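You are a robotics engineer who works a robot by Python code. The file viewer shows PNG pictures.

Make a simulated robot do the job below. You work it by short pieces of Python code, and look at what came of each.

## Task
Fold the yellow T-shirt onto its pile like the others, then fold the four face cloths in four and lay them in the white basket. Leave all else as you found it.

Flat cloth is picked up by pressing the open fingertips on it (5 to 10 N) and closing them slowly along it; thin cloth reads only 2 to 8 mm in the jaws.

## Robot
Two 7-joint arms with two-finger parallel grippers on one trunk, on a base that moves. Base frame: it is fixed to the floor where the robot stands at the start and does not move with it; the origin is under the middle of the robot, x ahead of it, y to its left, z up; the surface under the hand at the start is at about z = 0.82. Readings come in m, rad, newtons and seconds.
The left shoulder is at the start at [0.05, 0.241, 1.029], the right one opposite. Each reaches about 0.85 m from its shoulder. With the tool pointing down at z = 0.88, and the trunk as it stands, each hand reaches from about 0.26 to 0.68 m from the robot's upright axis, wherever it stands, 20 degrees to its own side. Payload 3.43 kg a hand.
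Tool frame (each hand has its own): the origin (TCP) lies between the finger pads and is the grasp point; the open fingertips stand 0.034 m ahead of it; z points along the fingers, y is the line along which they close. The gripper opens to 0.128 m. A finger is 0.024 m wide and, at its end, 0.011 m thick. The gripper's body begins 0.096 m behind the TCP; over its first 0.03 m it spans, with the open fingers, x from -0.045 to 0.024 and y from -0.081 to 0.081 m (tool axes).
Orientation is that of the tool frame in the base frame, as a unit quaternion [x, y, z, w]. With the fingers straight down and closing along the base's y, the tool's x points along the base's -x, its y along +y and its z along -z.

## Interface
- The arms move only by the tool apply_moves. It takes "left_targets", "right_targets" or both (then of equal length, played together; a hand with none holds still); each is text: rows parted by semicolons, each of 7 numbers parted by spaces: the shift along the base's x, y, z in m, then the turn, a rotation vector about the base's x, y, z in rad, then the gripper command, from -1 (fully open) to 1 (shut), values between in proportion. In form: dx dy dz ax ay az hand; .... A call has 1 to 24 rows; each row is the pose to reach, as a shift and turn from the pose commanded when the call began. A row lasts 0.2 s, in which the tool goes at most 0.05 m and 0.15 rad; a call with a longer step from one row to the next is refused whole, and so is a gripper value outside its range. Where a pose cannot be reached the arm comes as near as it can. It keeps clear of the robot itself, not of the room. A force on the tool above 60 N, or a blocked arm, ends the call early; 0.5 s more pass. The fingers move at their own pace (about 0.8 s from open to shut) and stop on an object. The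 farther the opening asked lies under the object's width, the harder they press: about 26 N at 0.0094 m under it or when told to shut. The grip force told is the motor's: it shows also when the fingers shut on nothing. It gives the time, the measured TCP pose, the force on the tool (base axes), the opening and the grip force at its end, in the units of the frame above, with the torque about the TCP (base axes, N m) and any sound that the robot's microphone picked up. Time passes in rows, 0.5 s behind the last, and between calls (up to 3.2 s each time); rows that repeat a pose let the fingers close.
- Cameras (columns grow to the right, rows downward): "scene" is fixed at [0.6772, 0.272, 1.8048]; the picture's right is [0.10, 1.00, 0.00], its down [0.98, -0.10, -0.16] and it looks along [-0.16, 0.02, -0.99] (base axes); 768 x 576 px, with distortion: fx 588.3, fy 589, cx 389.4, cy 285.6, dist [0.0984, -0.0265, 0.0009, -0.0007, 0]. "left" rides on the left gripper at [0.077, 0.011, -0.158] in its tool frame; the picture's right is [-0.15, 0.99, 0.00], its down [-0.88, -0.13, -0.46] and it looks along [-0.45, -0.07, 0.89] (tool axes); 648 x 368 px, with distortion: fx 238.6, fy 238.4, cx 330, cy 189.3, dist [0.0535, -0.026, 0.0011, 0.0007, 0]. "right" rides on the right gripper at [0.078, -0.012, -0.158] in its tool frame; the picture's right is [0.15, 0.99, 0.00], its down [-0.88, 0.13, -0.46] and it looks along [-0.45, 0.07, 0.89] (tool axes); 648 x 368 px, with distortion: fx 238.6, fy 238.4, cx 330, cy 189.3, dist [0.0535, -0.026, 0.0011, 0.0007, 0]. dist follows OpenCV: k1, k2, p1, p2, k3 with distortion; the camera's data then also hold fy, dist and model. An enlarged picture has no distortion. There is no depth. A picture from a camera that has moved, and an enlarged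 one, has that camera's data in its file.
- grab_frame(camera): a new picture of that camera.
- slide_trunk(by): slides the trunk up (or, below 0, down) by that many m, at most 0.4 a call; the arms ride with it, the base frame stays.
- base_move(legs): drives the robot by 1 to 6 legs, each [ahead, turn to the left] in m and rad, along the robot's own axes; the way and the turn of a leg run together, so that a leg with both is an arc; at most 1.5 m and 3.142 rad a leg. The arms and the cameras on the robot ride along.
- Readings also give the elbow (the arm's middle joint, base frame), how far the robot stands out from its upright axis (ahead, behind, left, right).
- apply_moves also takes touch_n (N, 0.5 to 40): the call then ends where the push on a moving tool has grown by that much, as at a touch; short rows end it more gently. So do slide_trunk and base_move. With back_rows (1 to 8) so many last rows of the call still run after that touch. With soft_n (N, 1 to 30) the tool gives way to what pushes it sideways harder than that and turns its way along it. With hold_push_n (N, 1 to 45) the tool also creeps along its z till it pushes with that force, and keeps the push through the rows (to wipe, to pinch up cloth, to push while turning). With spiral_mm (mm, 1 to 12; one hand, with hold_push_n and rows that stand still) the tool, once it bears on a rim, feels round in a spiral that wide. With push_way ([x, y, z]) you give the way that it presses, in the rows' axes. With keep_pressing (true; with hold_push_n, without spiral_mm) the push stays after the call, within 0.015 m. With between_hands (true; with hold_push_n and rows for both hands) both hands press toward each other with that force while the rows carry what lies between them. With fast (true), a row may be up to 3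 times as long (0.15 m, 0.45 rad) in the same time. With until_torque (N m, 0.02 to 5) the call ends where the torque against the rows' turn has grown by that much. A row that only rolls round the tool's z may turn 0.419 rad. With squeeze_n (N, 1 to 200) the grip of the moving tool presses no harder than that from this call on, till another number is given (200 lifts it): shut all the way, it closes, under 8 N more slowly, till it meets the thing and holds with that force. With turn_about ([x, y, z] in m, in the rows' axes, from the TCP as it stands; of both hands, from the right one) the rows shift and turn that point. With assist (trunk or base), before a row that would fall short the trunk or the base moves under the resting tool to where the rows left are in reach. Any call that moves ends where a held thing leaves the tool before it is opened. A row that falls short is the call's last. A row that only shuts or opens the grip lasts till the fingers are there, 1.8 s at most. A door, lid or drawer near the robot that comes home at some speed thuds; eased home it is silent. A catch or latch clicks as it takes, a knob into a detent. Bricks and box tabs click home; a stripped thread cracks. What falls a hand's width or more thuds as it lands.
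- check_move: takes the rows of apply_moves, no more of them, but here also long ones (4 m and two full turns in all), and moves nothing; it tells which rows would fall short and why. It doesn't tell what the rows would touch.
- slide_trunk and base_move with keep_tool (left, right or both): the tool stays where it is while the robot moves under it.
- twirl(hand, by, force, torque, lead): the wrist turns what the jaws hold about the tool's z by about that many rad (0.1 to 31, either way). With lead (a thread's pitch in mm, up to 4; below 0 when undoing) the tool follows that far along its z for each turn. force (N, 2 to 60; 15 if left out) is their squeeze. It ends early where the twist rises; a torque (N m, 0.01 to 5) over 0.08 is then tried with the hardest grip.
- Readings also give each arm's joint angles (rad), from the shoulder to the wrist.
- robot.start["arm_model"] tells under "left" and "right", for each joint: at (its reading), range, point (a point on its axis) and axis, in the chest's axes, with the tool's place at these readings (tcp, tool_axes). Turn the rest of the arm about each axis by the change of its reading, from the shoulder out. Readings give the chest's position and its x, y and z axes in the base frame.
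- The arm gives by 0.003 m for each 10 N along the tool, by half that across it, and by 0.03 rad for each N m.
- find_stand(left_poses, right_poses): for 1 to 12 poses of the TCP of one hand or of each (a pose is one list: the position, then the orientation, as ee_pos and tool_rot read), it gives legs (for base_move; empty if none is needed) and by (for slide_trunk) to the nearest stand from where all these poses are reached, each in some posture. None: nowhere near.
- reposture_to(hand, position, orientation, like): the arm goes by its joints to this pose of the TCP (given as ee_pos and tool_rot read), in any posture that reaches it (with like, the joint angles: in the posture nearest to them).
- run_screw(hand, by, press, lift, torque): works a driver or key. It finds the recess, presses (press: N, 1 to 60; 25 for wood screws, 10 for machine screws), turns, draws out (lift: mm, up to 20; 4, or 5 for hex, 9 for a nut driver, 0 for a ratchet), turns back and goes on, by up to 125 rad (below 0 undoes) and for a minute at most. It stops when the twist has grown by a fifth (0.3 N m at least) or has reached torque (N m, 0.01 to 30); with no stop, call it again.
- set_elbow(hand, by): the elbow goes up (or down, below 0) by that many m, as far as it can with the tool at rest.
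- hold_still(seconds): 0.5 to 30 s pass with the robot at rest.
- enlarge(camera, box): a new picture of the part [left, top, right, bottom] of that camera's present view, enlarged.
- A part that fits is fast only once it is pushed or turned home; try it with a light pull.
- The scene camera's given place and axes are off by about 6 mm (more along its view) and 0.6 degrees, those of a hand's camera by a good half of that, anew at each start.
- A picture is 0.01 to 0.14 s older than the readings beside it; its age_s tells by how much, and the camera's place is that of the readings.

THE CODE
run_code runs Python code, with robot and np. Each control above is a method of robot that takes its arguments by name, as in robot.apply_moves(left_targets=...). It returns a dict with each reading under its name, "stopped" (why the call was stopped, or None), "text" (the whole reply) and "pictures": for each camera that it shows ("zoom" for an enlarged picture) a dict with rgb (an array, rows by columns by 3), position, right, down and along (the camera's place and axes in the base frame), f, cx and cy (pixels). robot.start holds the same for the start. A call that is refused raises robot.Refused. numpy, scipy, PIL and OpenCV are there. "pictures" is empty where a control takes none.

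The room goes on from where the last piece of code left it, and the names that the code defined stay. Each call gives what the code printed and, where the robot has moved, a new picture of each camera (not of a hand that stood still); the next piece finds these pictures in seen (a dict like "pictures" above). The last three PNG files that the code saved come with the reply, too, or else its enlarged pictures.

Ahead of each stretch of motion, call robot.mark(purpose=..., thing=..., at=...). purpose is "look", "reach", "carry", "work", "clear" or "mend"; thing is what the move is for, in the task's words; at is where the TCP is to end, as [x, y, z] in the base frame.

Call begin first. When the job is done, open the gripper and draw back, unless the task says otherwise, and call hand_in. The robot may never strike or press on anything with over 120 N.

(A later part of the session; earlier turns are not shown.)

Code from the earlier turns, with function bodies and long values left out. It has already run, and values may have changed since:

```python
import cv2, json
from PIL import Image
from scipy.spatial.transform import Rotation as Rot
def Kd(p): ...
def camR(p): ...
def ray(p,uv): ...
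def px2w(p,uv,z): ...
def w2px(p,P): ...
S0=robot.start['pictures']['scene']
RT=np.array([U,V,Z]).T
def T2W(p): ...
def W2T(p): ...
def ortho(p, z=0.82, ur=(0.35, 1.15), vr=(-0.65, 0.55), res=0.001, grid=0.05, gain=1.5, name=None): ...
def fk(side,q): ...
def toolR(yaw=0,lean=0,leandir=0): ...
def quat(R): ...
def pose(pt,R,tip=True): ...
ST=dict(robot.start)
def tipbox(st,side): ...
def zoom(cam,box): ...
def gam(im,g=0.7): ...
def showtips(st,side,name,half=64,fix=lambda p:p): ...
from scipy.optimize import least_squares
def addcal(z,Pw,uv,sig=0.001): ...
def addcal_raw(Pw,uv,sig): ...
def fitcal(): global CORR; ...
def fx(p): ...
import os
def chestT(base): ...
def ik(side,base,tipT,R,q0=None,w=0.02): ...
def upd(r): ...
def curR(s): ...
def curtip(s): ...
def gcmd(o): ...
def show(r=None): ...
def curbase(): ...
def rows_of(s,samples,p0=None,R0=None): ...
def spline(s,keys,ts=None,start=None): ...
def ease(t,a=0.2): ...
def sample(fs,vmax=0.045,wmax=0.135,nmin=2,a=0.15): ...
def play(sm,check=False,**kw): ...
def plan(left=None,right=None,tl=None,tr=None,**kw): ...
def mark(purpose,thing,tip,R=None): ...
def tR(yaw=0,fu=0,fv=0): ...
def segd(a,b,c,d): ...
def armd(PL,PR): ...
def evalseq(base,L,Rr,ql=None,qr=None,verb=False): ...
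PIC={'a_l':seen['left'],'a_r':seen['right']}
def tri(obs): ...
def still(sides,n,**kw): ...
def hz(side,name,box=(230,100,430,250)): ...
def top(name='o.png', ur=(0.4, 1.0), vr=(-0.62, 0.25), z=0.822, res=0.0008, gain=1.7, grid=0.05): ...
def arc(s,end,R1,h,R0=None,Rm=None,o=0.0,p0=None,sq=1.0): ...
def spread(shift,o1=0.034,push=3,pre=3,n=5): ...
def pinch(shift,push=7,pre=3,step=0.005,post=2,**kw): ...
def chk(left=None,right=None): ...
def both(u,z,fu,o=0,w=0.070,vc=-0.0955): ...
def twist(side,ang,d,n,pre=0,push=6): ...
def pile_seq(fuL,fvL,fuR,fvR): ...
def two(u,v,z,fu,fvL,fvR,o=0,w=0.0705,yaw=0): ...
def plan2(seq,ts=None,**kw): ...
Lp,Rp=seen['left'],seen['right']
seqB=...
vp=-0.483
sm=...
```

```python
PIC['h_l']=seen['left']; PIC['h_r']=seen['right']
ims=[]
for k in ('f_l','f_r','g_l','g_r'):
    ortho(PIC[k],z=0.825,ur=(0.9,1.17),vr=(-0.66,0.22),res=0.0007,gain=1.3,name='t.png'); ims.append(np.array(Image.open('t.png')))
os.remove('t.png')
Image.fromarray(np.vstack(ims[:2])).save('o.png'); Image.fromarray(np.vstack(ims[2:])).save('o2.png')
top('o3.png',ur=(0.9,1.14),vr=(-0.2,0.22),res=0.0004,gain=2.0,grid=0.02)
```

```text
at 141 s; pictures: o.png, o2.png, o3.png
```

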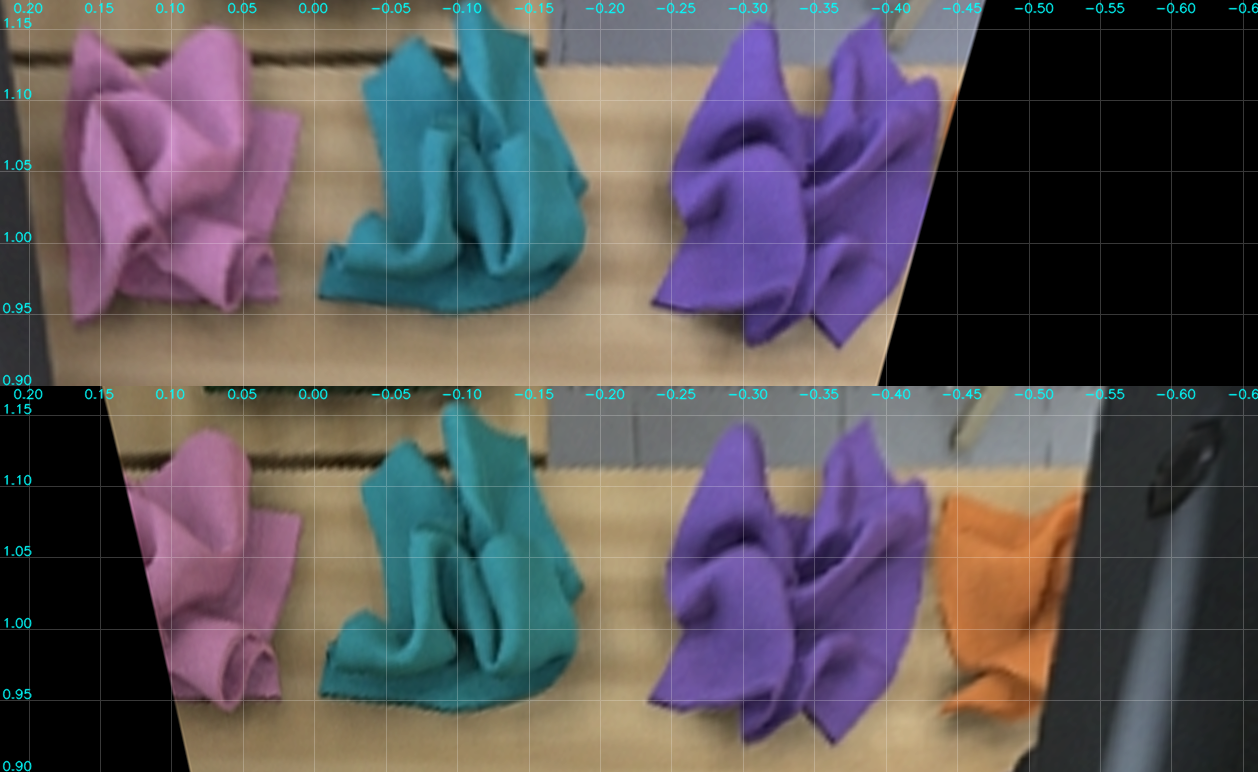

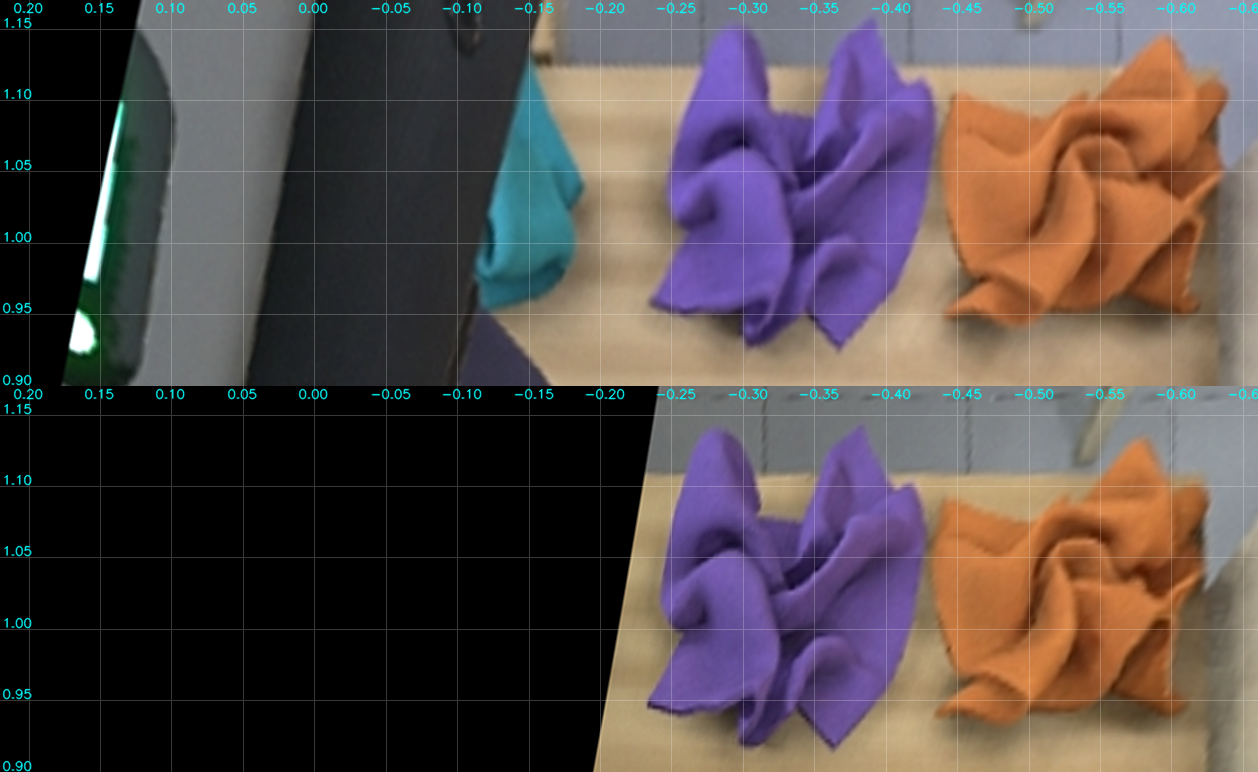

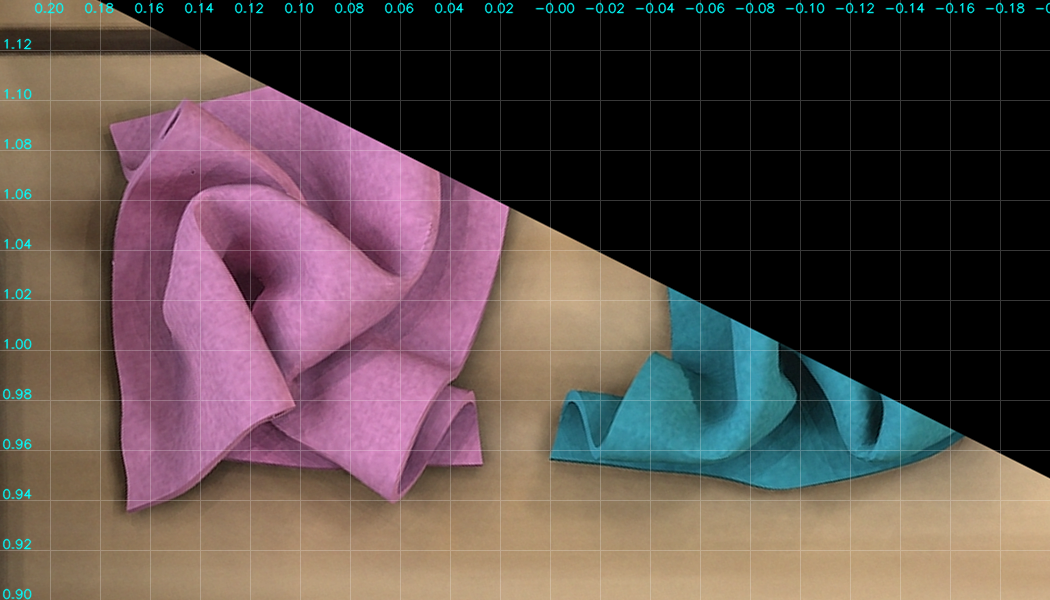

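```python
def drive(base,legs):
    u,v,h=base[0],base[1],np.radians(base[2])
    for a,t in legs:
        c=a if abs(t)<1e-6 else 2*a/t*np.sin(t/2)
        u+=c*np.cos(h+t/2); v+=c*np.sin(h+t/2); h+=t
    return np.array([u,v,np.degrees(h)])
for (l,r_) in [((0.95,-0.245),(0.935,-0.36)),((0.95,0.16),(0.96,0.04)),((0.95,-0.45),(0.95,-0.6))]:
    for fu in (10,20,30,40):
        r=robot.find_stand(left_poses=[pose((*l,0.825),tR(180,fu,-8))],right_poses=[pose((*r_,0.825),tR(180,fu,8))])
        print(l,fu,r['text'].replace('\n',' '),None if r.get('legs') is None else drive(curbase(),r['legs']).round(3))
def mintilt(base,side,p):
    Rc,pc=chestT(base); sh=W2T(pc+Rc@np.array([0.05,0.241 if side=='left' else -0.241,0]))
    d=np.linalg.norm(np.array(p)-sh[:2])
    for t in range(0,80):
        a=np.radians(t)
        if np.hypot(d-0.27*np.sin(a),0.825+0.27*np.cos(a)-sh[2])<0.592: return t
    return 99
CL={'pink':((0.945,0.16),(0.962,0.04)),'teal':((0.965,-0.012),(1.02,-0.18)),'purple':((0.96,-0.245),(0.935,-0.365)),'orange':((0.955,-0.45),(0.955,-0.6))}
for v in (-0.11,-0.2,-0.25):
    for k,(a,b) in CL.items():
        best=min((max(mintilt((0.22,v,h,0.1),'left',a),mintilt((0.22,v,h,0.1),'right',b)),h) for h in range(-30,31,2))
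        print(v,k,best)
```

```text
(0.95, -0.245) 10 legs: [[0.0, 0.124], [1.2093, 0.0], [0.0, 0.138]] by: 0.0 [ 1.378 -0.423 -7.111]
(0.95, -0.245) 20 legs: [[0.0, -0.785], [0.1061, 0.0], [0.0, 1.047]] by: 0.0 [ 0.251 -0.208 -7.111]
(0.95, -0.245) 30 legs: [[0.075, 0.0], [0.0, 0.262]] by: 0.0 [ 0.28  -0.138 -7.111]
(0.95, -0.245) 40 legs: [[0.0, -0.785], [0.1061, 0.0], [0.0, 1.047]] by: -0.1 [ 0.251 -0.208 -7.111]
(0.95, 0.16) 10 legs: None by: None None
(0.95, 0.16) 20 legs: None by: None None
(0.95, 0.16) 30 legs: [[0.0, -1.571], [-0.15, 0.0], [0.0, 2.094]] by: 0.0 [0.267 0.029 7.843]
(0.95, 0.16) 40 legs: [[0.0, -1.571], [-0.15, 0.0], [0.0, 2.094]] by: 0.0 [0.267 0.029 7.843]
(0.95, -0.45) 10 legs: [[0.0, 0.124], [1.2093, 0.0], [0.0, 0.4]] by: 0.0 [ 1.378 -0.423  7.901]
(0.95, -0.45) 20 legs: None by: None None
(0.95, -0.45) 30 legs: None by: None None
(0.95, -0.45) 40 legs: None by: None None
-0.11 pink (34, 14)
-0.11 teal (36, 6)
-0.11 purple (32, -14)
-0.11 orange (99, -30)
-0.2 pink (44, 18)
-0.2 teal (38, 12)
-0.2 purple (28, -10)
-0.2 orange (47, -16)
-0.25 pink (52, 22)
-0.25 teal (40, 14)
-0.25 purple (26, -6)
-0.25 orange (40, -14)
at 141 s; pictures: scene
```

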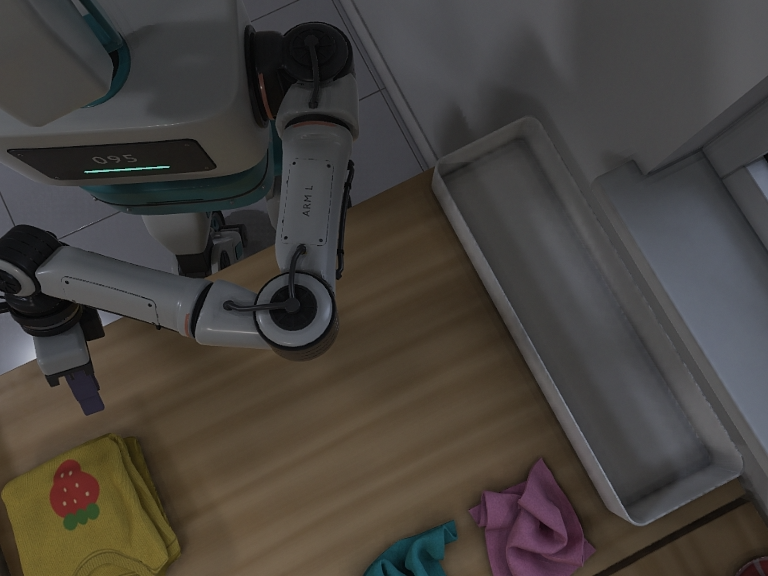

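```python
def tochest(p,base):
    Rc,pc=chestT(base); q=dict(p); q['position']=Rc.T@(np.array(p['position'])-pc)
    for k in ('right','down','along'): q[k]=Rc.T@np.array(p[k])
    return q
def tri0(obs):
    A=np.zeros((3,3));b=np.zeros(3)
    for p,uv in obs:
        d=ray(p,uv)[0]; d/=np.linalg.norm(d); M=np.eye(3)-np.outer(d,d); A+=M; b+=M@p['position']
    return np.linalg.solve(A,b)
b_r=tochest(PIC['b_r'],(0.181,-0.104,-0.2,0)); f_r=tochest(PIC['f_r'],(0.18,-0.103,-0.2,0.1)); c_r=tochest(PIC['c_r'],(0.18,-0.104,-0.2,0)); s0=tochest(fx(S0),(0,0,-21.2,0))
print('right rivet',tri0([(b_r,(157,114)),(f_r,(24,119))]))
for nm,p,uvs in (('b_r',b_r,[(186,30),(180,80),(172,115),(150,135),(110,150)]),('f_r',f_r,[(41,40),(44,90),(42,125),(30,150)])):
    for uv in uvs:
        print(nm,uv,[px2w(p,uv,z)[0][:2].round(3).tolist() for z in (-0.15,-0.2,-0.25,-0.3)])
for uv in [(160,104),(215,101),(265,94),(282,80),(122,72)]:
    print('s0',uv,[px2w(s0,uv,z)[0][:2].round(3).tolist() for z in (-0.15,-0.2,-0.25,-0.3)])
```

```text
right rivet [ 0.13695442 -0.07937697 -0.20207676]
b_r (186, 30) [[0.183, 0.028], [0.158, 0.023], [0.134, 0.018], [0.109, 0.013]]
b_r (180, 80) [[0.184, -0.015], [0.159, -0.028], [0.134, -0.042], [0.109, -0.055]]
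b_r (172, 115) [[0.181, -0.051], [0.155, -0.072], [0.13, -0.093], [0.105, -0.113]]
b_r (150, 135) [[0.163, -0.082], [0.134, -0.108], [0.105, -0.135], [0.076, -0.162]]
b_r (110, 150) [[0.125, -0.116], [0.089, -0.149], [0.053, -0.183], [0.016, -0.216]]
f_r (41, 40) [[0.195, -0.0], [0.165, 0.004], [0.136, 0.008], [0.107, 0.012]]
f_r (44, 90) [[0.191, -0.044], [0.161, -0.047], [0.131, -0.05], [0.101, -0.052]]
f_r (42, 125) [[0.184, -0.076], [0.153, -0.085], [0.122, -0.093], [0.091, -0.101]]
f_r (30, 150) [[0.17, -0.102], [0.137, -0.114], [0.103, -0.126], [0.07, -0.139]]
s0 (160, 104) [[0.18, -0.068], [0.153, -0.086], [0.127, -0.105], [0.1, -0.123]]
s0 (215, 101) [[0.182, 0.021], [0.155, 0.008], [0.129, -0.005], [0.102, -0.019]]
s0 (265, 94) [[0.177, 0.105], [0.15, 0.096], [0.123, 0.087], [0.096, 0.078]]
s0 (282, 80) [[0.154, 0.135], [0.126, 0.128], [0.098, 0.12], [0.07, 0.113]]
s0 (122, 72) [[0.119, -0.127], [0.089, -0.148], [0.059, -0.169], [0.029, -0.191]]
at 141 s; pictures: none, as the robot has not moved
```

```python
def R2T(p,base=None):
    b=base or curbase(); h=np.radians(b[2]); return np.array([b[0]+p[0]*np.cos(h)-p[1]*np.sin(h),b[1]+p[0]*np.sin(h)+p[1]*np.cos(h),p[2]])
def hR(az,tilt,roll=0):
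    """camera on top; the fingers lean by tilt toward table direction az; closing axis level, across az. roll turns about the tool's own z"""
    return toolR(180+az,tilt,az)@Rot.from_euler('z',roll,degrees=True).as_matrix()
b=curbase()
sm=plan(left=[(R2T((0.50,0.0,0.985)),hR(b[2]-12,27,40),0.03),(R2T((0.56,0.12,0.99)),hR(b[2]-10,25),0.03)],right=[(R2T((0.52,-0.22,0.985)),hR(b[2]+12,27,-40),0.03),(R2T((0.56,-0.12,0.99)),hR(b[2]+10,25),0.03)])
s=least_squares(lambda x:np.r_[(drive(b,[[x[0],x[1]],[x[2],0],[0.06,x[3]]])-[0.255,-0.22,-8])*[1,1,0.01],0.05*(x[1]+0.72)],[-0.09,-0.7,0.13,0.94]).x
legs=[[float(s[0]),float(s[1])],[float(s[2]),0],[0.06,float(s[3])]]
print(legs,[drive(b,legs[:i]).round(3) for i in (1,2,3)])
if play(sm,check=True):
    mark('reach','purple face cloth',(0.95,-0.245,0.825),hR(-10,25))
    r=play(sm); show(r)
```

```text
[[-0.1041446112546496, -0.72], [0.16263714014314198, 0], [0.06, 0.9664836801296088]] [array([ 1.3500e-01, -4.1000e-02, -6.3375e+01]), array([  0.208,  -0.186, -63.375]), array([ 0.255, -0.22 , -8.   ])]
check 16 rows: every row is in reach
left tip [ 0.7768 -0.2099  0.9907] z [ 0.36 -0.22 -0.91] x [ 0.77 -0.48  0.42] F [-0.2, 0.7, -0.2] open 0.0302 grip 0.0 elb [0.66 0.14 1.15] q [ 1.62  0.58 -1.3   1.73 -1.84  1.61  0.94]
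right tip [ 0.6845 -0.4312  0.9924] z [ 0.41 -0.09 -0.91] x [ 0.89 -0.19  0.42] F [0.7, 0.3, -0.9] open 0.0296 grip 0.1 elb [ 0.36 -0.59  1.14] q [ 1.59  0.58 -1.25  1.73 -1.86  1.64  0.93]
base [ 0.209 -0.109  1.13 ] head -22.0 out [0.576, 0.28, 0.461, 0.462] t 144.9
  | left joints allow a turn about the tool's z of: [3.84, -2.094]
  | right joints allow a turn about the tool's z of: [2.269, -3.84]
at 145 s; pictures: scene, right, left
```

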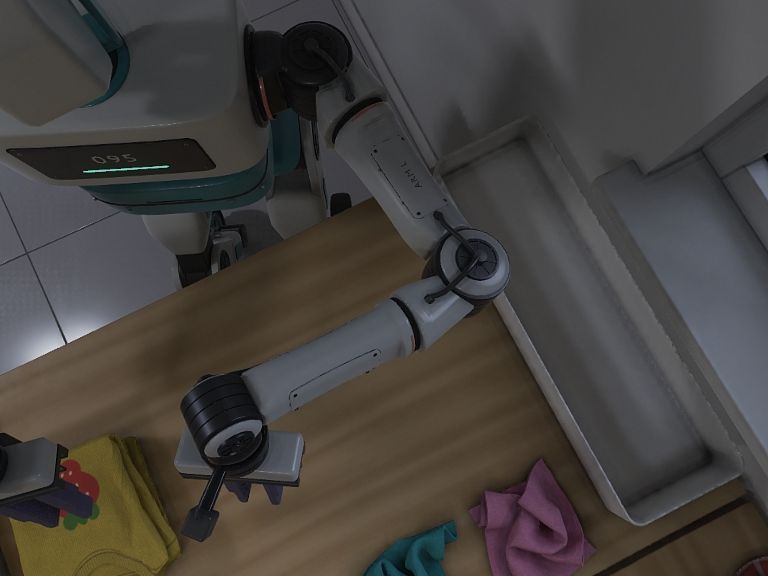

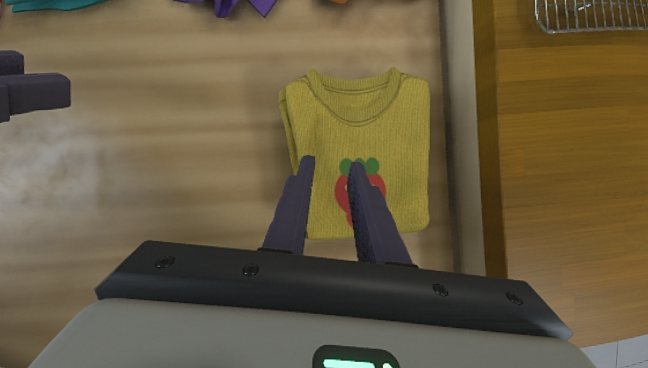

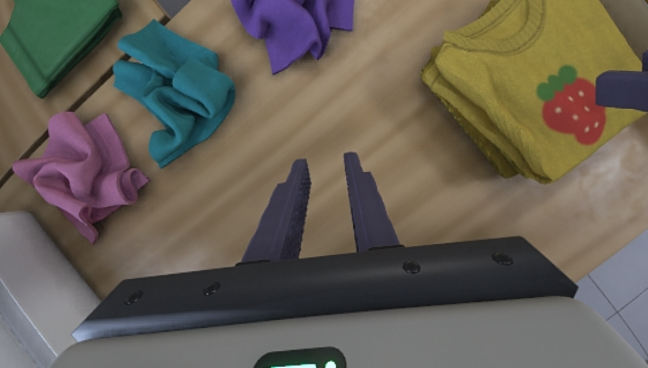

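```python
PIC['i_l']=seen['left']; PIC['i_r']=seen['right']
ortho(zoom('right',(240,40,480,260)),z=0.88,ur=(0.55,0.87),vr=(-0.63,-0.33),res=0.0005,gain=1.2,name='o.png')
Image.fromarray(gam(zoom('left',(400,0,648,200))['rgb'],0.8)).save('a.png')
r=upd(robot.base_move(legs=legs)); show(r)
```

```text
left tip [ 0.8258 -0.1982  0.9909] z [ 0.4  -0.14 -0.91] x [ 0.86 -0.3   0.42] F [-0.3, -0.7, -0.3] open 0.0302 grip 0.1 elb [0.63 0.11 1.15] q [ 1.62  0.58 -1.3   1.73 -1.84  1.61  0.94]
right tip [ 0.785  -0.4348  0.9923] z [ 0.42  0.01 -0.91] x [0.91 0.01 0.42] F [1.4, 0.2, -0.2] open 0.0296 grip 0.0 elb [ 0.5  -0.66  1.14] q [ 1.59  0.58 -1.25  1.73 -1.86  1.64  0.92]
base [ 0.252 -0.224  1.129] head -9.2 out [0.576, 0.28, 0.461, 0.462] t 151.0
at 151 s; pictures: scene, right, left, o.png, a.png
```

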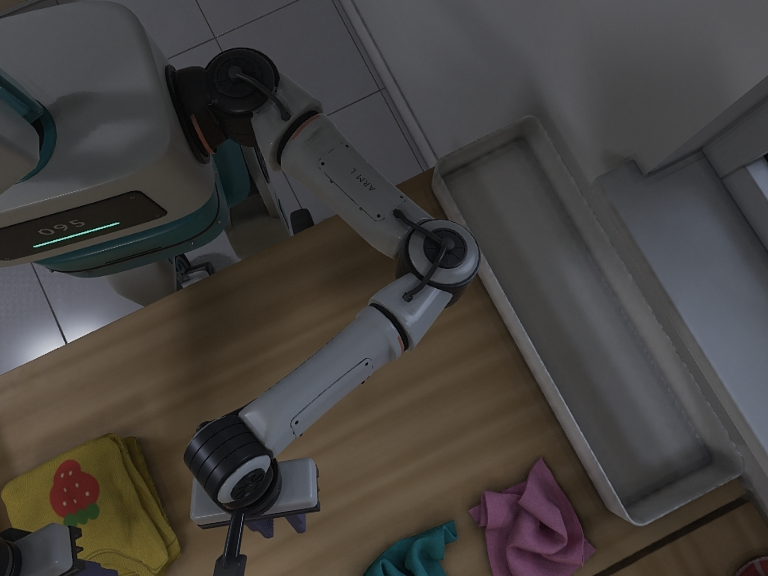

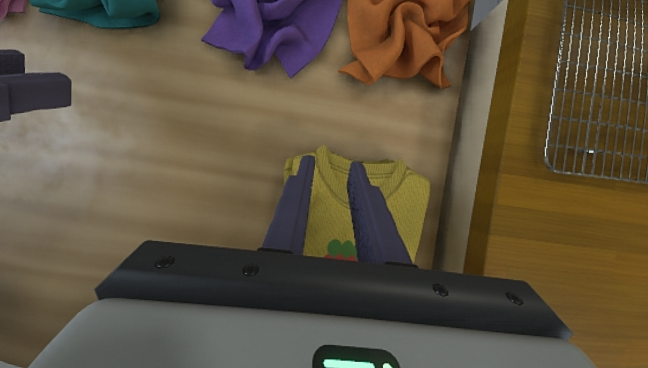

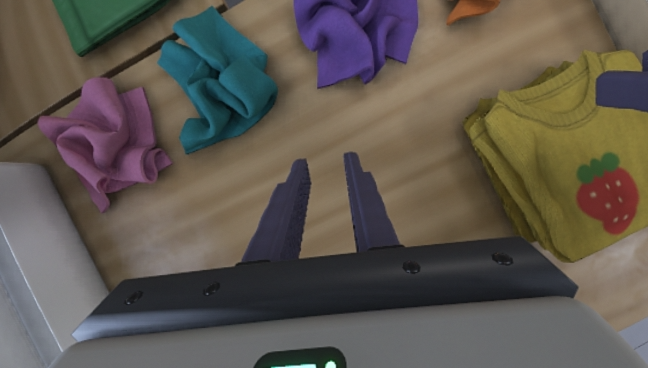

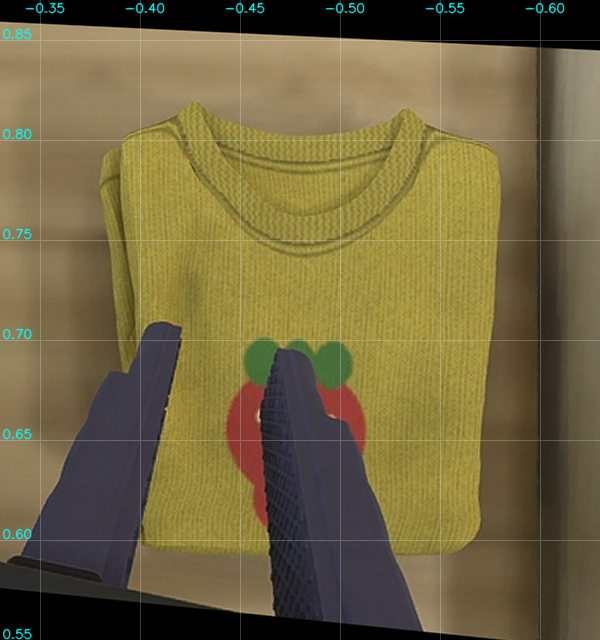

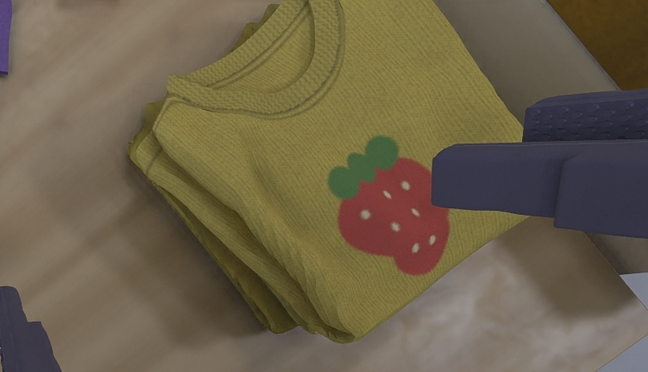

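```python
PIC['j_l']=seen['left']; PIC['j_r']=seen['right']
zl=hz('left','a.png',(270,0,450,110)); zr=hz('right','b.png',(180,0,360,100))
print(tri([(seen['left'],(318,88)),(seen['right'],(201,39))]),tri([(seen['left'],(407,63)),(seen['right'],(291,78))]))
ortho(zl,z=0.824,ur=(0.9,1.06),vr=(-0.44,-0.2),res=0.0004,gain=1.4,name='t.png',grid=0.02); a=np.array(Image.open('t.png'))
ortho(zr,z=0.824,ur=(0.9,1.06),vr=(-0.44,-0.2),res=0.0004,gain=1.4,name='t.png',grid=0.02); b=np.array(Image.open('t.png')); os.remove('t.png')
Image.fromarray(np.hstack([a,b])).save('o.png')
```

```text
[ 0.95199959 -0.23102893  0.82746036] [ 0.92209183 -0.36504902  0.8237486 ]
at 151 s; pictures: a.png, b.png, o.png
```

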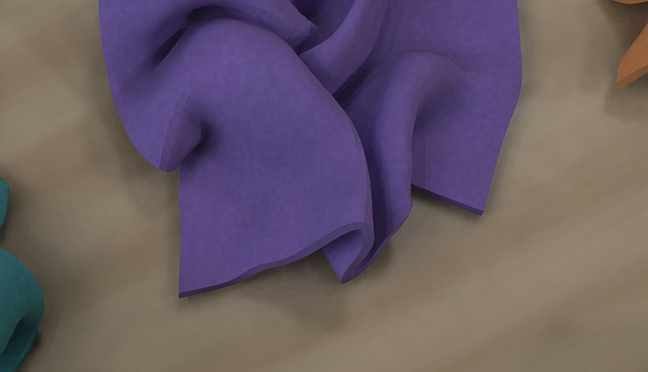

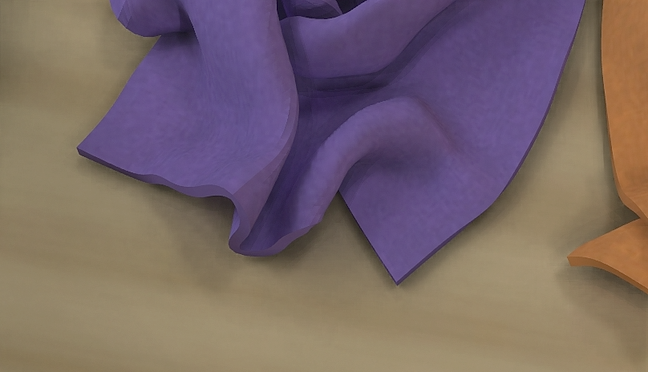

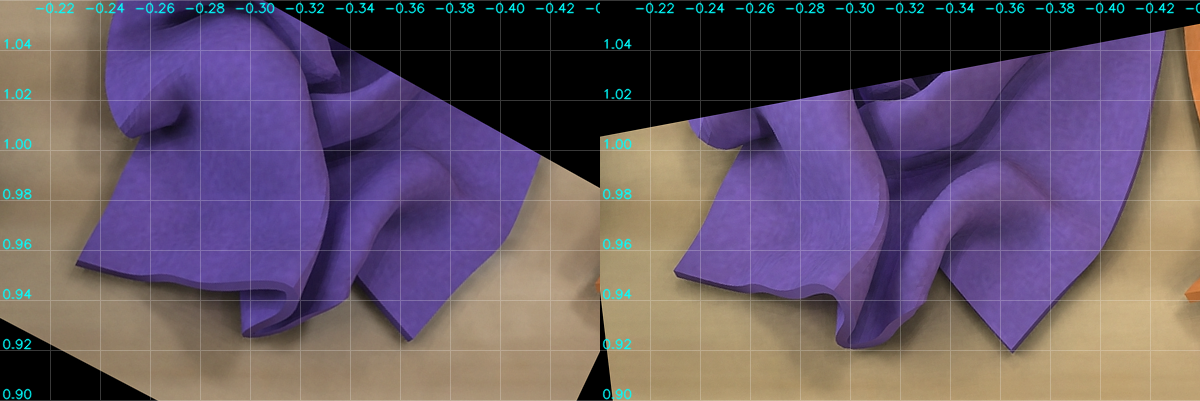

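```python
ims=[]
for s in ('left','right'):
    z=zoom(s,(280,140,388,200)); i=gam(z['rgb'],0.6).copy()
    for b in tipbox(ST,s): cv2.polylines(i,[np.round(w2px(z,b)*16).astype(np.int32)],True,(0,255,0),1,cv2.LINE_AA,4)
    ims.append(i); print(z['f'])
Image.fromarray(np.hstack(ims)).save('a.png')
def dirv(a): return np.array([np.cos(np.radians(a)),np.sin(np.radians(a)),0])
def grasp_at(c,az,tilt,zs=0.8225):
    """c: middle of the two fingertip contacts; returns tip centre and R"""
    R=hR(az,tilt); x=RT.T@R[:,0]; k=0.010*min(1,tilt/12)
    p=np.array([c[0],c[1],zs])+k*x
    return p,R
def drawgrasp(name,ur,vr,res,grasps):
    im=np.array(Image.open(name))
    for (p,R,o) in grasps:
        Rt=RT.T@R
        for s in (-1,1):
            q=np.array([p+Rt@np.array([x,s*(o/2+y),0]) for x,y in ((-.012,0),(.012,0),(.012,.011),(-.012,.011))])
            px=np.c_[(vr[1]-q[:,1])/res,(ur[1]-q[:,0])/res]
            cv2.polylines(im,[np.round(px).astype(np.int32)],True,(0,255,0),1,cv2.LINE_AA)
            cv2.line(im,tuple(np.round(px[0]).astype(int)),tuple(np.round(px[3]).astype(int)),(255,0,0),2)
    Image.fromarray(im).save(name)
A=np.array([0.952,-0.230,0]); B=np.array([0.921,-0.3645,0])
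gl=grasp_at(A+0.027*dirv(-66),-62,28); gr=grasp_at(B+0.026*dirv(-1),14,28)
ortho(zr,z=0.824,ur=(0.9,1.02),vr=(-0.42,-0.2),res=0.0003,gain=1.4,name='o.png',grid=0.02)
drawgrasp('o.png',(0.9,1.02),(-0.42,-0.2),0.0003,[(*gl,0.026),(*gr,0.026)])
chk([(gl[0]+[-0.02,0.02,0.05],gl[1],0.026),(*gl,0.026)],[(gr[0]+[-0.02,0,0.05],gr[1],0.026),(*gr,0.026)])
```

```text
1435.8
1435.8
every row is in reach
at 151 s; pictures: scene, a.png, o.png
```

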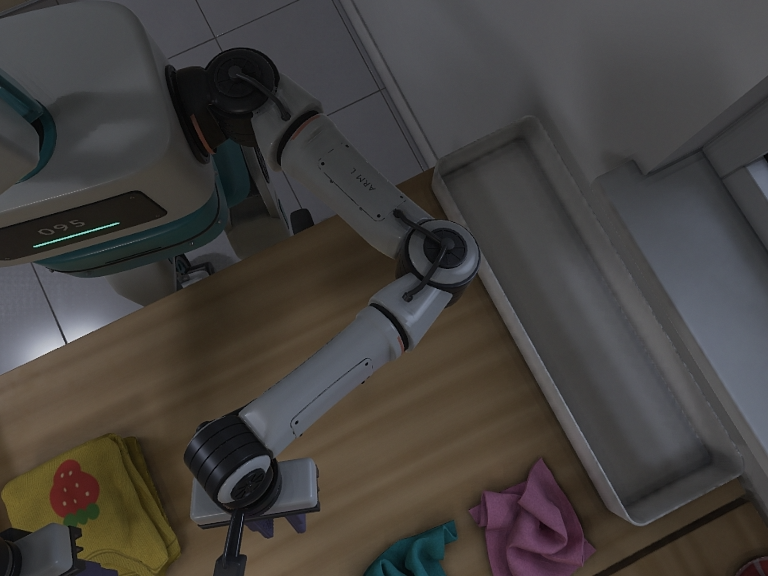

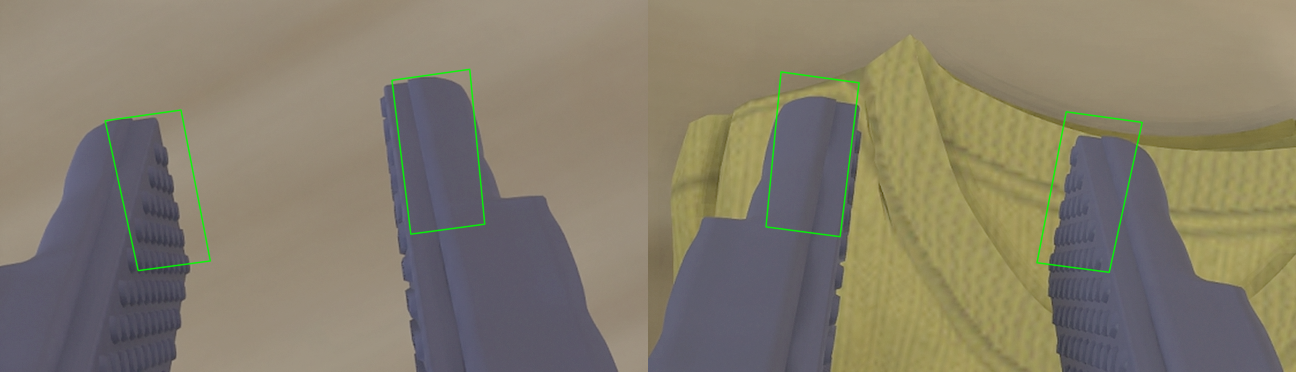

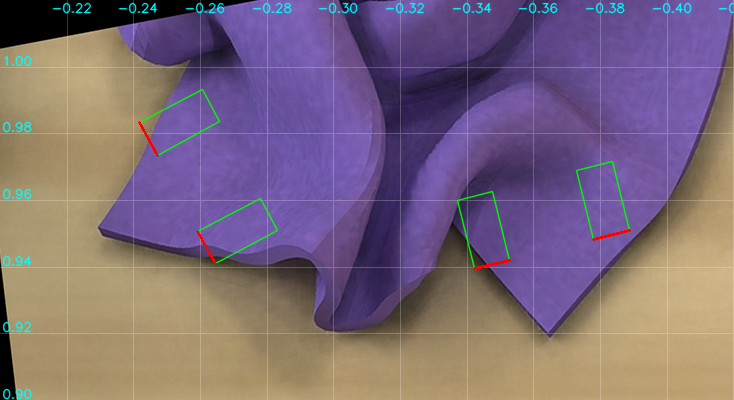

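```python
HOFF={'left':(-2.5,-1.0),'right':(0.7,1.3)}
def hx(p,s):
    q=dict(p); k=p['f']/238.6; q['cx']=p['cx']+HOFF[s][0]*k; q['cy']=p['cy']+HOFF[s][1]*k; return q
def closeup(s,c,grasps,name,half=0.07,z=0.824,gain=1.4,res=0.0003):
    ur=(round(c[0]-half,2),round(c[0]+half,2)); vr=(round(c[1]-half,2),round(c[1]+half,2))
    p=hx(robot.grab_frame(camera=s)['pictures'][s],s)
    q=w2px(p,T2W([[u,v,z] for u in ur for v in vr])); q=q[q[:,0]>-999]
    l,t=np.clip(q.min(0),0,[560,300]); r_,b=np.clip(q.max(0),[l+60,t+40],[648,368])
    zz=hx(zoom(s,[l,t,r_,b]),s)
    ortho(zz,z=z,ur=ur,vr=vr,res=res,gain=gain,name=name,grid=0.02); drawgrasp(name,ur,vr,res,grasps)
    return np.array(Image.open(name))
def closeup2(gl,gr,o,name='o.png',**kw):
    a=closeup('left',gl[0],[(*gl,o)],name,**kw); b=closeup('right',gr[0],[(*gr,o)],name,**kw); h=min(len(a),len(b))
    Image.fromarray(np.hstack([a[:h],b[:h]])).save(name)
def hover(g,d=0.045): return g[0]-d*(RT.T@g[1])[:,2]*[0.5,0.5,1]
gl=grasp_at(A+0.028*dirv(-71),-62,28); gr=grasp_at(B+0.027*dirv(-5),14,28)
sm=plan(left=[(hover(gl,0.09),gl[1],0.026),(hover(gl),gl[1],0.026)],right=[(hover(gr,0.09),gr[1],0.026),(hover(gr),gr[1],0.026)],tl=[0.75,1],tr=[0.75,1],vmax=0.035)
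if play(sm,check=True):
    mark('reach','purple face cloth',*gl)
    r=play(sm); show(r); closeup2(gl,gr,0.026)
```

```text
check 11 rows: every row is in reach
left tip [ 0.9602 -0.2529  0.8657] z [ 0.22 -0.42 -0.88] x [ 0.41 -0.78  0.47] F [-0.2, -0.1, 0.0] open 0.0263 grip 0.1 elb [0.65 0.02 1.09] q [ 1.41  0.27 -1.26  0.78 -1.65  1.2  -0.48]
right tip [ 0.9463 -0.3655  0.8661] z [ 0.45  0.11 -0.88] x [0.86 0.21 0.47] F [0.5, 0.0, -0.9] open 0.0255 grip 0.1 elb [ 0.56 -0.54  1.09] q [ 1.43  0.14 -1.35  0.9  -1.97  1.18  0.36]
base [ 0.252 -0.224  1.129] head -9.2 out [0.731, 0.28, 0.376, 0.334] t 153.6
  | left joints allow a turn about the tool's z of: [2.443, -3.491]
  | right joints allow a turn about the tool's z of: [2.793, -3.316]
at 154 s; pictures: scene, right, left, o.png
```

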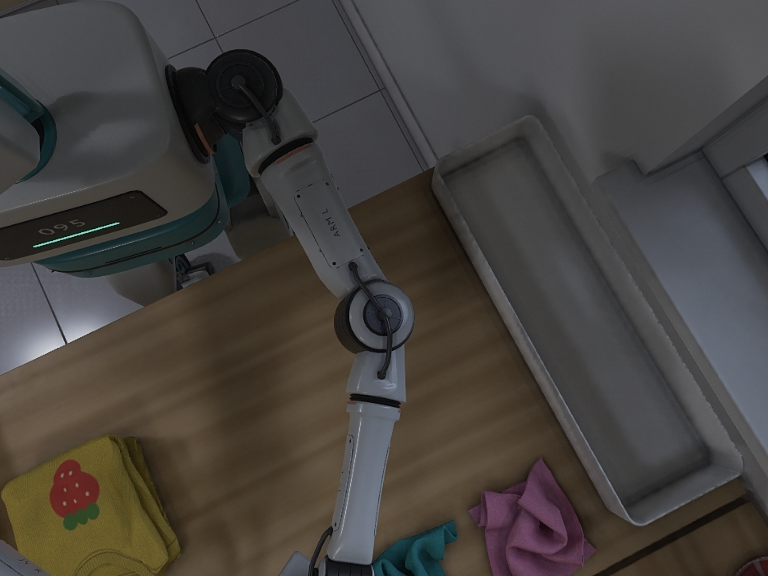

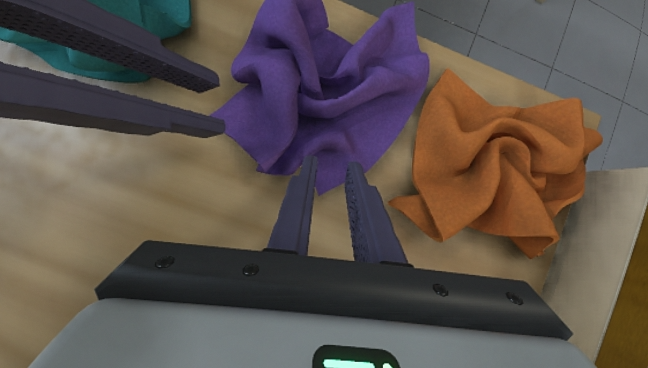

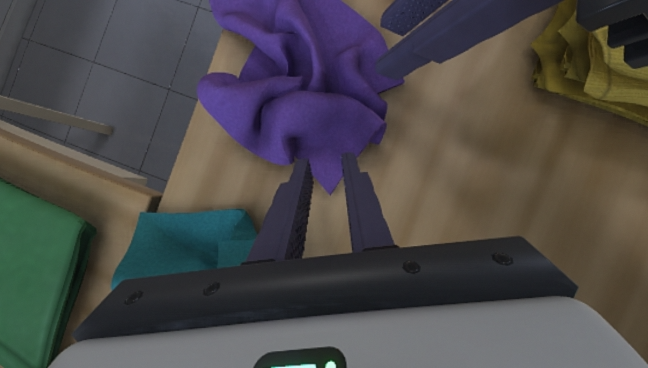

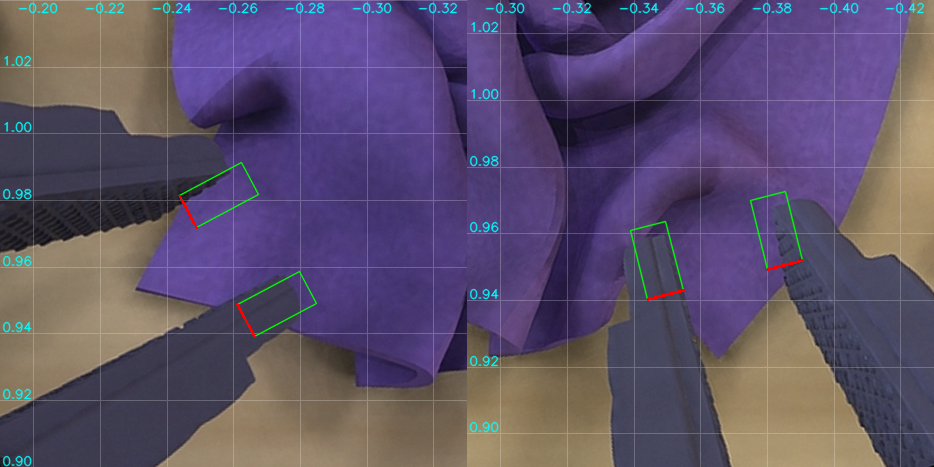

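```python
gl=(gl[0]+[0.002,-0.001,0],gl[1]); gr=(gr[0]+[0.001,0,0],gr[1])
def descend(gs,o,dz=0.002):
    kw={s:[(g[0]+[0,0,0.016],g[1],o[s] if isinstance(o,dict) else o),(g[0]+[0,0,dz],g[1],o[s] if isinstance(o,dict) else o)] for s,g in gs.items()}
    return play(plan(**kw,vmax=0.014,nmin=4))
r=descend({'left':gl,'right':gr},0.026); show(r)
r=pinch({'left':[0,0,0],'right':[0,0,0]},pre=4,push=7,step=0.004,push_way=[0,0,-1]); show(r)
hz('left','a.png'); hz('right','b.png')
```

```text
left tip [ 0.9674 -0.2672  0.8301] z [ 0.22 -0.41 -0.88] x [ 0.42 -0.78  0.47] F [0.6, -0.7, 0.9] open 0.0263 grip 0.0 elb [ 0.64 -0.01  1.08] q [ 1.38  0.17 -1.26  0.61 -1.65  1.15 -0.57]
right tip [ 0.9592 -0.3665  0.8312] z [ 0.46  0.11 -0.88] x [0.86 0.21 0.47] F [-0.4, -0.4, 0.5] open 0.0255 grip 0.0 elb [ 0.56 -0.52  1.07] q [ 1.38  0.08 -1.36  0.76 -1.98  1.09  0.29]
base [ 0.252 -0.224  1.13 ] head -9.2 out [0.741, 0.28, 0.344, 0.314] t 154.8
  | left joints allow a turn about the tool's z of: [2.443, -3.491]
  | right joints allow a turn about the tool's z of: [2.793, -3.316]
left tip [ 0.9679 -0.2683  0.8278] z [ 0.22 -0.41 -0.88] x [ 0.41 -0.78  0.47] F [-1.1, 0.2, 6.1] open 0.0074 grip 3.1 elb [ 0.64 -0.01  1.08] q [ 1.38  0.16 -1.26  0.59 -1.65  1.14 -0.58]
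right tip [ 0.958  -0.3652  0.8284] z [ 0.47  0.12 -0.88] x [0.85 0.21 0.48] F [0.2, -0.5, 6.3] open 0.0001 grip 21.0 elb [ 0.56 -0.53  1.07] q [ 1.38  0.08 -1.36  0.77 -1.98  1.08  0.3 ]
base [ 0.251 -0.224  1.131] head -9.2 out [0.741, 0.28, 0.34, 0.317] t 163.8
  | left_mean force: [-0.42, 0.41, 6.53]
  | right_mean force: [0.37, -0.28, 6.72]
  | left joints allow a turn about the tool's z of: [2.443, -3.491]
  | right joints allow a turn about the tool's z of: [2.793, -3.316]
at 164 s; pictures: scene, right, left, a.png, b.png
```

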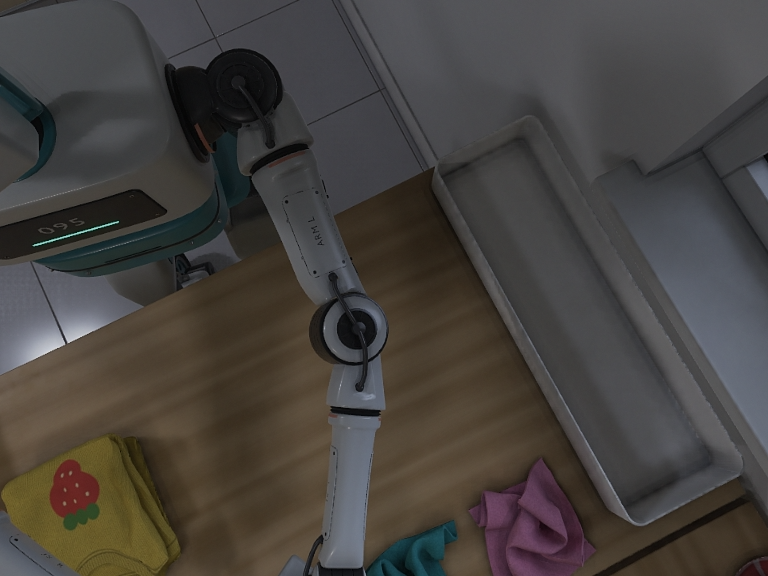

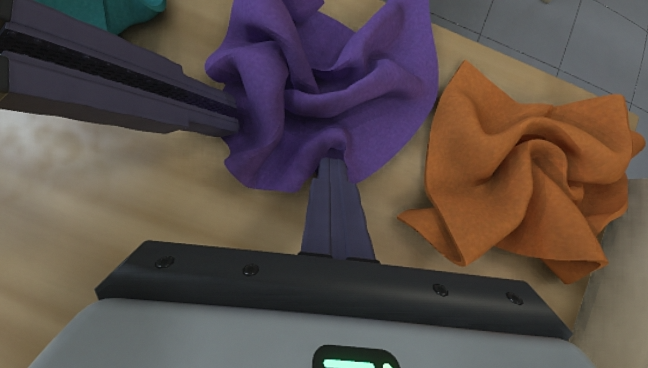

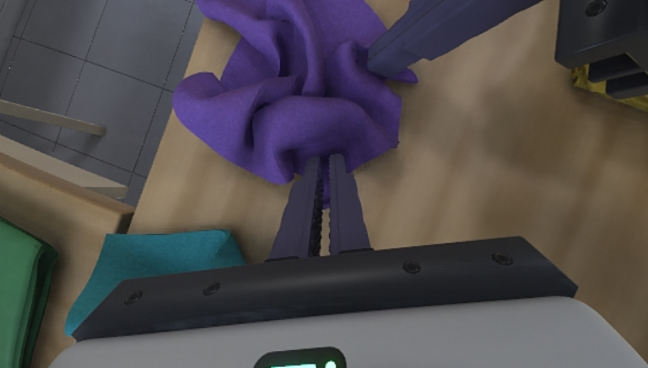

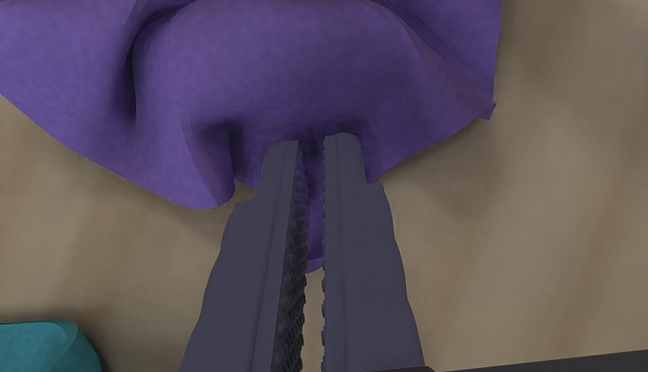

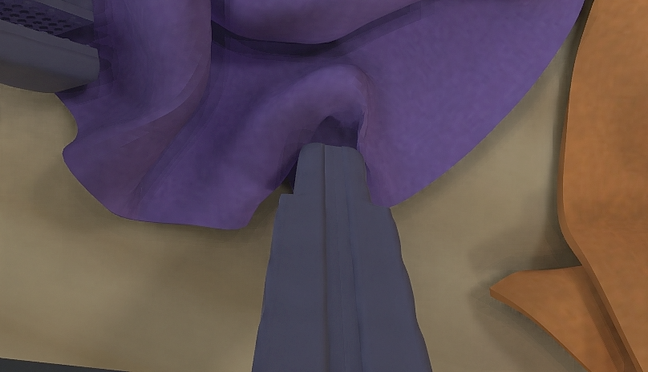

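```python
mark('mend','purple face cloth',*gr)
p=curtip('right')
sm=plan(right=[(p+[-0.002,0,0.012],gr[1],0.0),(p+[-0.006,0,0.028],gr[1],0.036)],tr=[0.4,1],nmin=5)
r=play(sm); show(r)
gr=grasp_at(B+0.034*dirv(-5),8,26)
Image.fromarray(closeup('right',gr[0],[(*gr,0.036)],'o.png',res=0.0002)).save('o.png')
hz('left','a.png',(330,20,460,120))
```

```text
left tip [ 0.968  -0.2685  0.8278] z [ 0.22 -0.41 -0.88] x [ 0.41 -0.78  0.47] F [-1.4, 1.1, 7.9] open 0.0074 grip 3.5 elb [ 0.64 -0.01  1.08] q [ 1.38  0.16 -1.26  0.59 -1.65  1.14 -0.58]
right tip [ 0.9536 -0.366   0.853 ] z [ 0.45  0.11 -0.89] x [0.86 0.22 0.46] F [-0.3, -0.8, -1.1] open 0.0358 grip 0.1 elb [ 0.56 -0.53  1.08] q [ 1.42  0.1  -1.36  0.82 -1.97  1.15  0.32]
base [ 0.252 -0.224  1.131] head -9.2 out [0.742, 0.28, 0.34, 0.322] t 165.7
  | right joints allow a turn about the tool's z of: [2.793, -3.316]
at 166 s; pictures: scene, right, o.png, a.png
```

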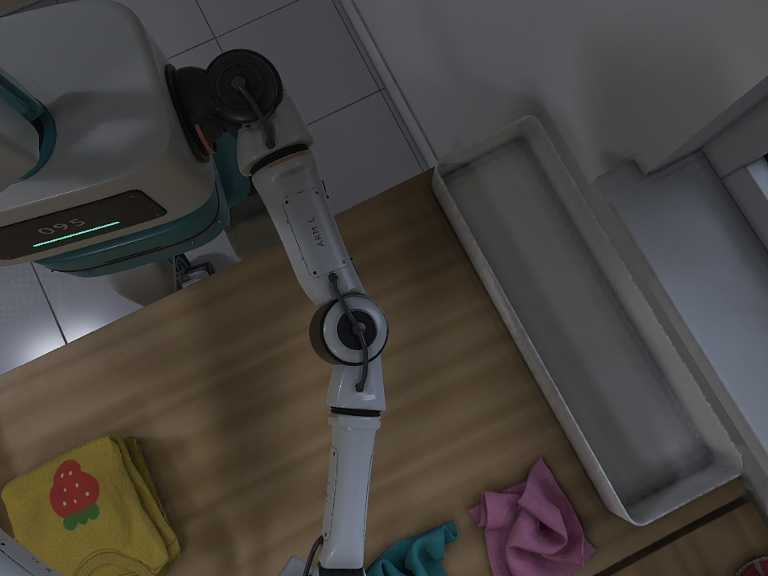

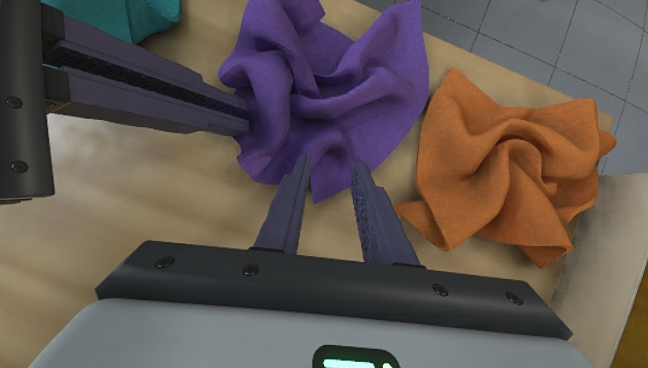

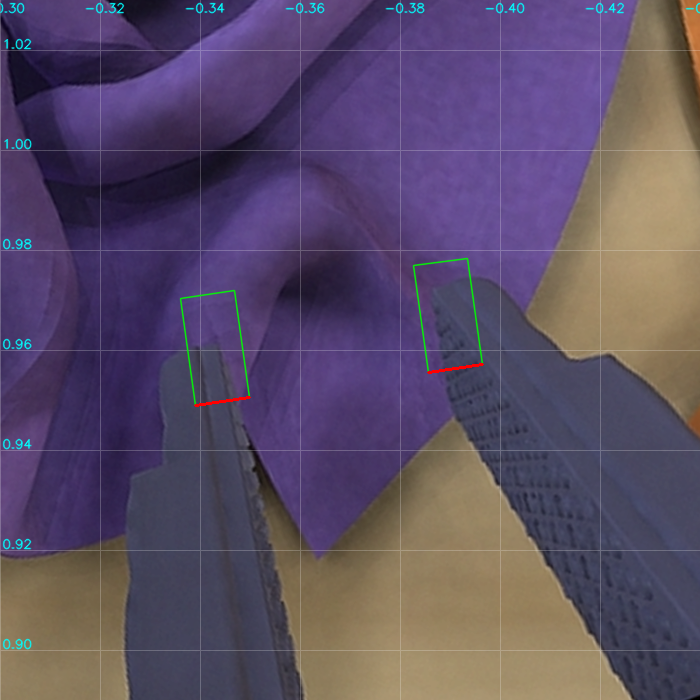

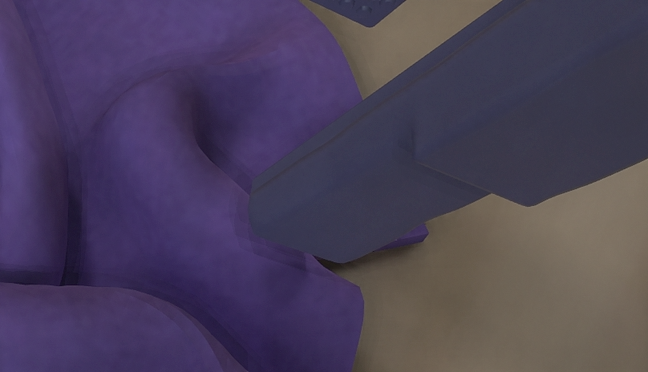

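```python
gr=grasp_at(np.array([0.9515,-0.378,0]),30,29,zs=0.823)
Image.fromarray(closeup('right',gr[0],[(*gr,0.038)],'o.png',res=0.0002)).save('o.png')
if chk(right=[(gr[0]+[0,0,0.016],gr[1],0.04),(gr[0]-[0,0,0.002],gr[1],0.04)]):
    r=descend({'right':gr},0.040); show(r)
    r=pinch({'right':0.012*dirv(120)},pre=4,push=9,step=0.005,push_way=[0,0,-1]); show(r)
    hz('right','b.png')
```

```text
every row is in reach
left tip [ 0.968  -0.2684  0.8278] z [ 0.22 -0.41 -0.88] x [ 0.41 -0.78  0.47] F [-1.5, 0.2, 6.8] open 0.0074 grip 2.4 elb [ 0.64 -0.01  1.08] q [ 1.38  0.16 -1.26  0.59 -1.65  1.14 -0.58]
right tip [ 0.9569 -0.3713  0.8294] z [ 0.42  0.24 -0.88] x [0.76 0.44 0.48] F [-0.5, -0.1, 1.4] open 0.0402 grip 0.1 elb [ 0.56 -0.53  1.07] q [ 1.37  0.1  -1.29  0.68 -1.82  1.08 -0.16]
base [ 0.251 -0.224  1.131] head -9.2 out [0.748, 0.28, 0.34, 0.324] t 167.3
  | right joints allow a turn about the tool's z of: [3.142, -2.793]
left tip [ 0.9678 -0.2684  0.8278] z [ 0.22 -0.41 -0.88] x [ 0.41 -0.78  0.47] F [-1.3, 1.1, 7.3] open 0.0074 grip 2.9 elb [ 0.64 -0.01  1.08] q [ 1.38  0.16 -1.26  0.59 -1.65  1.14 -0.58]
right tip [ 0.9536 -0.3628  0.8279] z [ 0.42  0.24 -0.87] x [0.76 0.44 0.49] F [1.7, -2.2, 10.2] open 0.0044 grip 25.8 elb [ 0.56 -0.54  1.07] q [ 1.36  0.11 -1.3   0.73 -1.84  1.06 -0.12]
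base [ 0.251 -0.224  1.131] head -9.2 out [0.741, 0.28, 0.34, 0.327] t 170.1
  | left_mean force: [-0.33, 0.39, 7.96]
  | right_mean force: [2.11, -1.21, 9.01]
  | right joints allow a turn about the tool's z of: [3.142, -2.793]
at 170 s; pictures: scene, right, o.png, b.png
```

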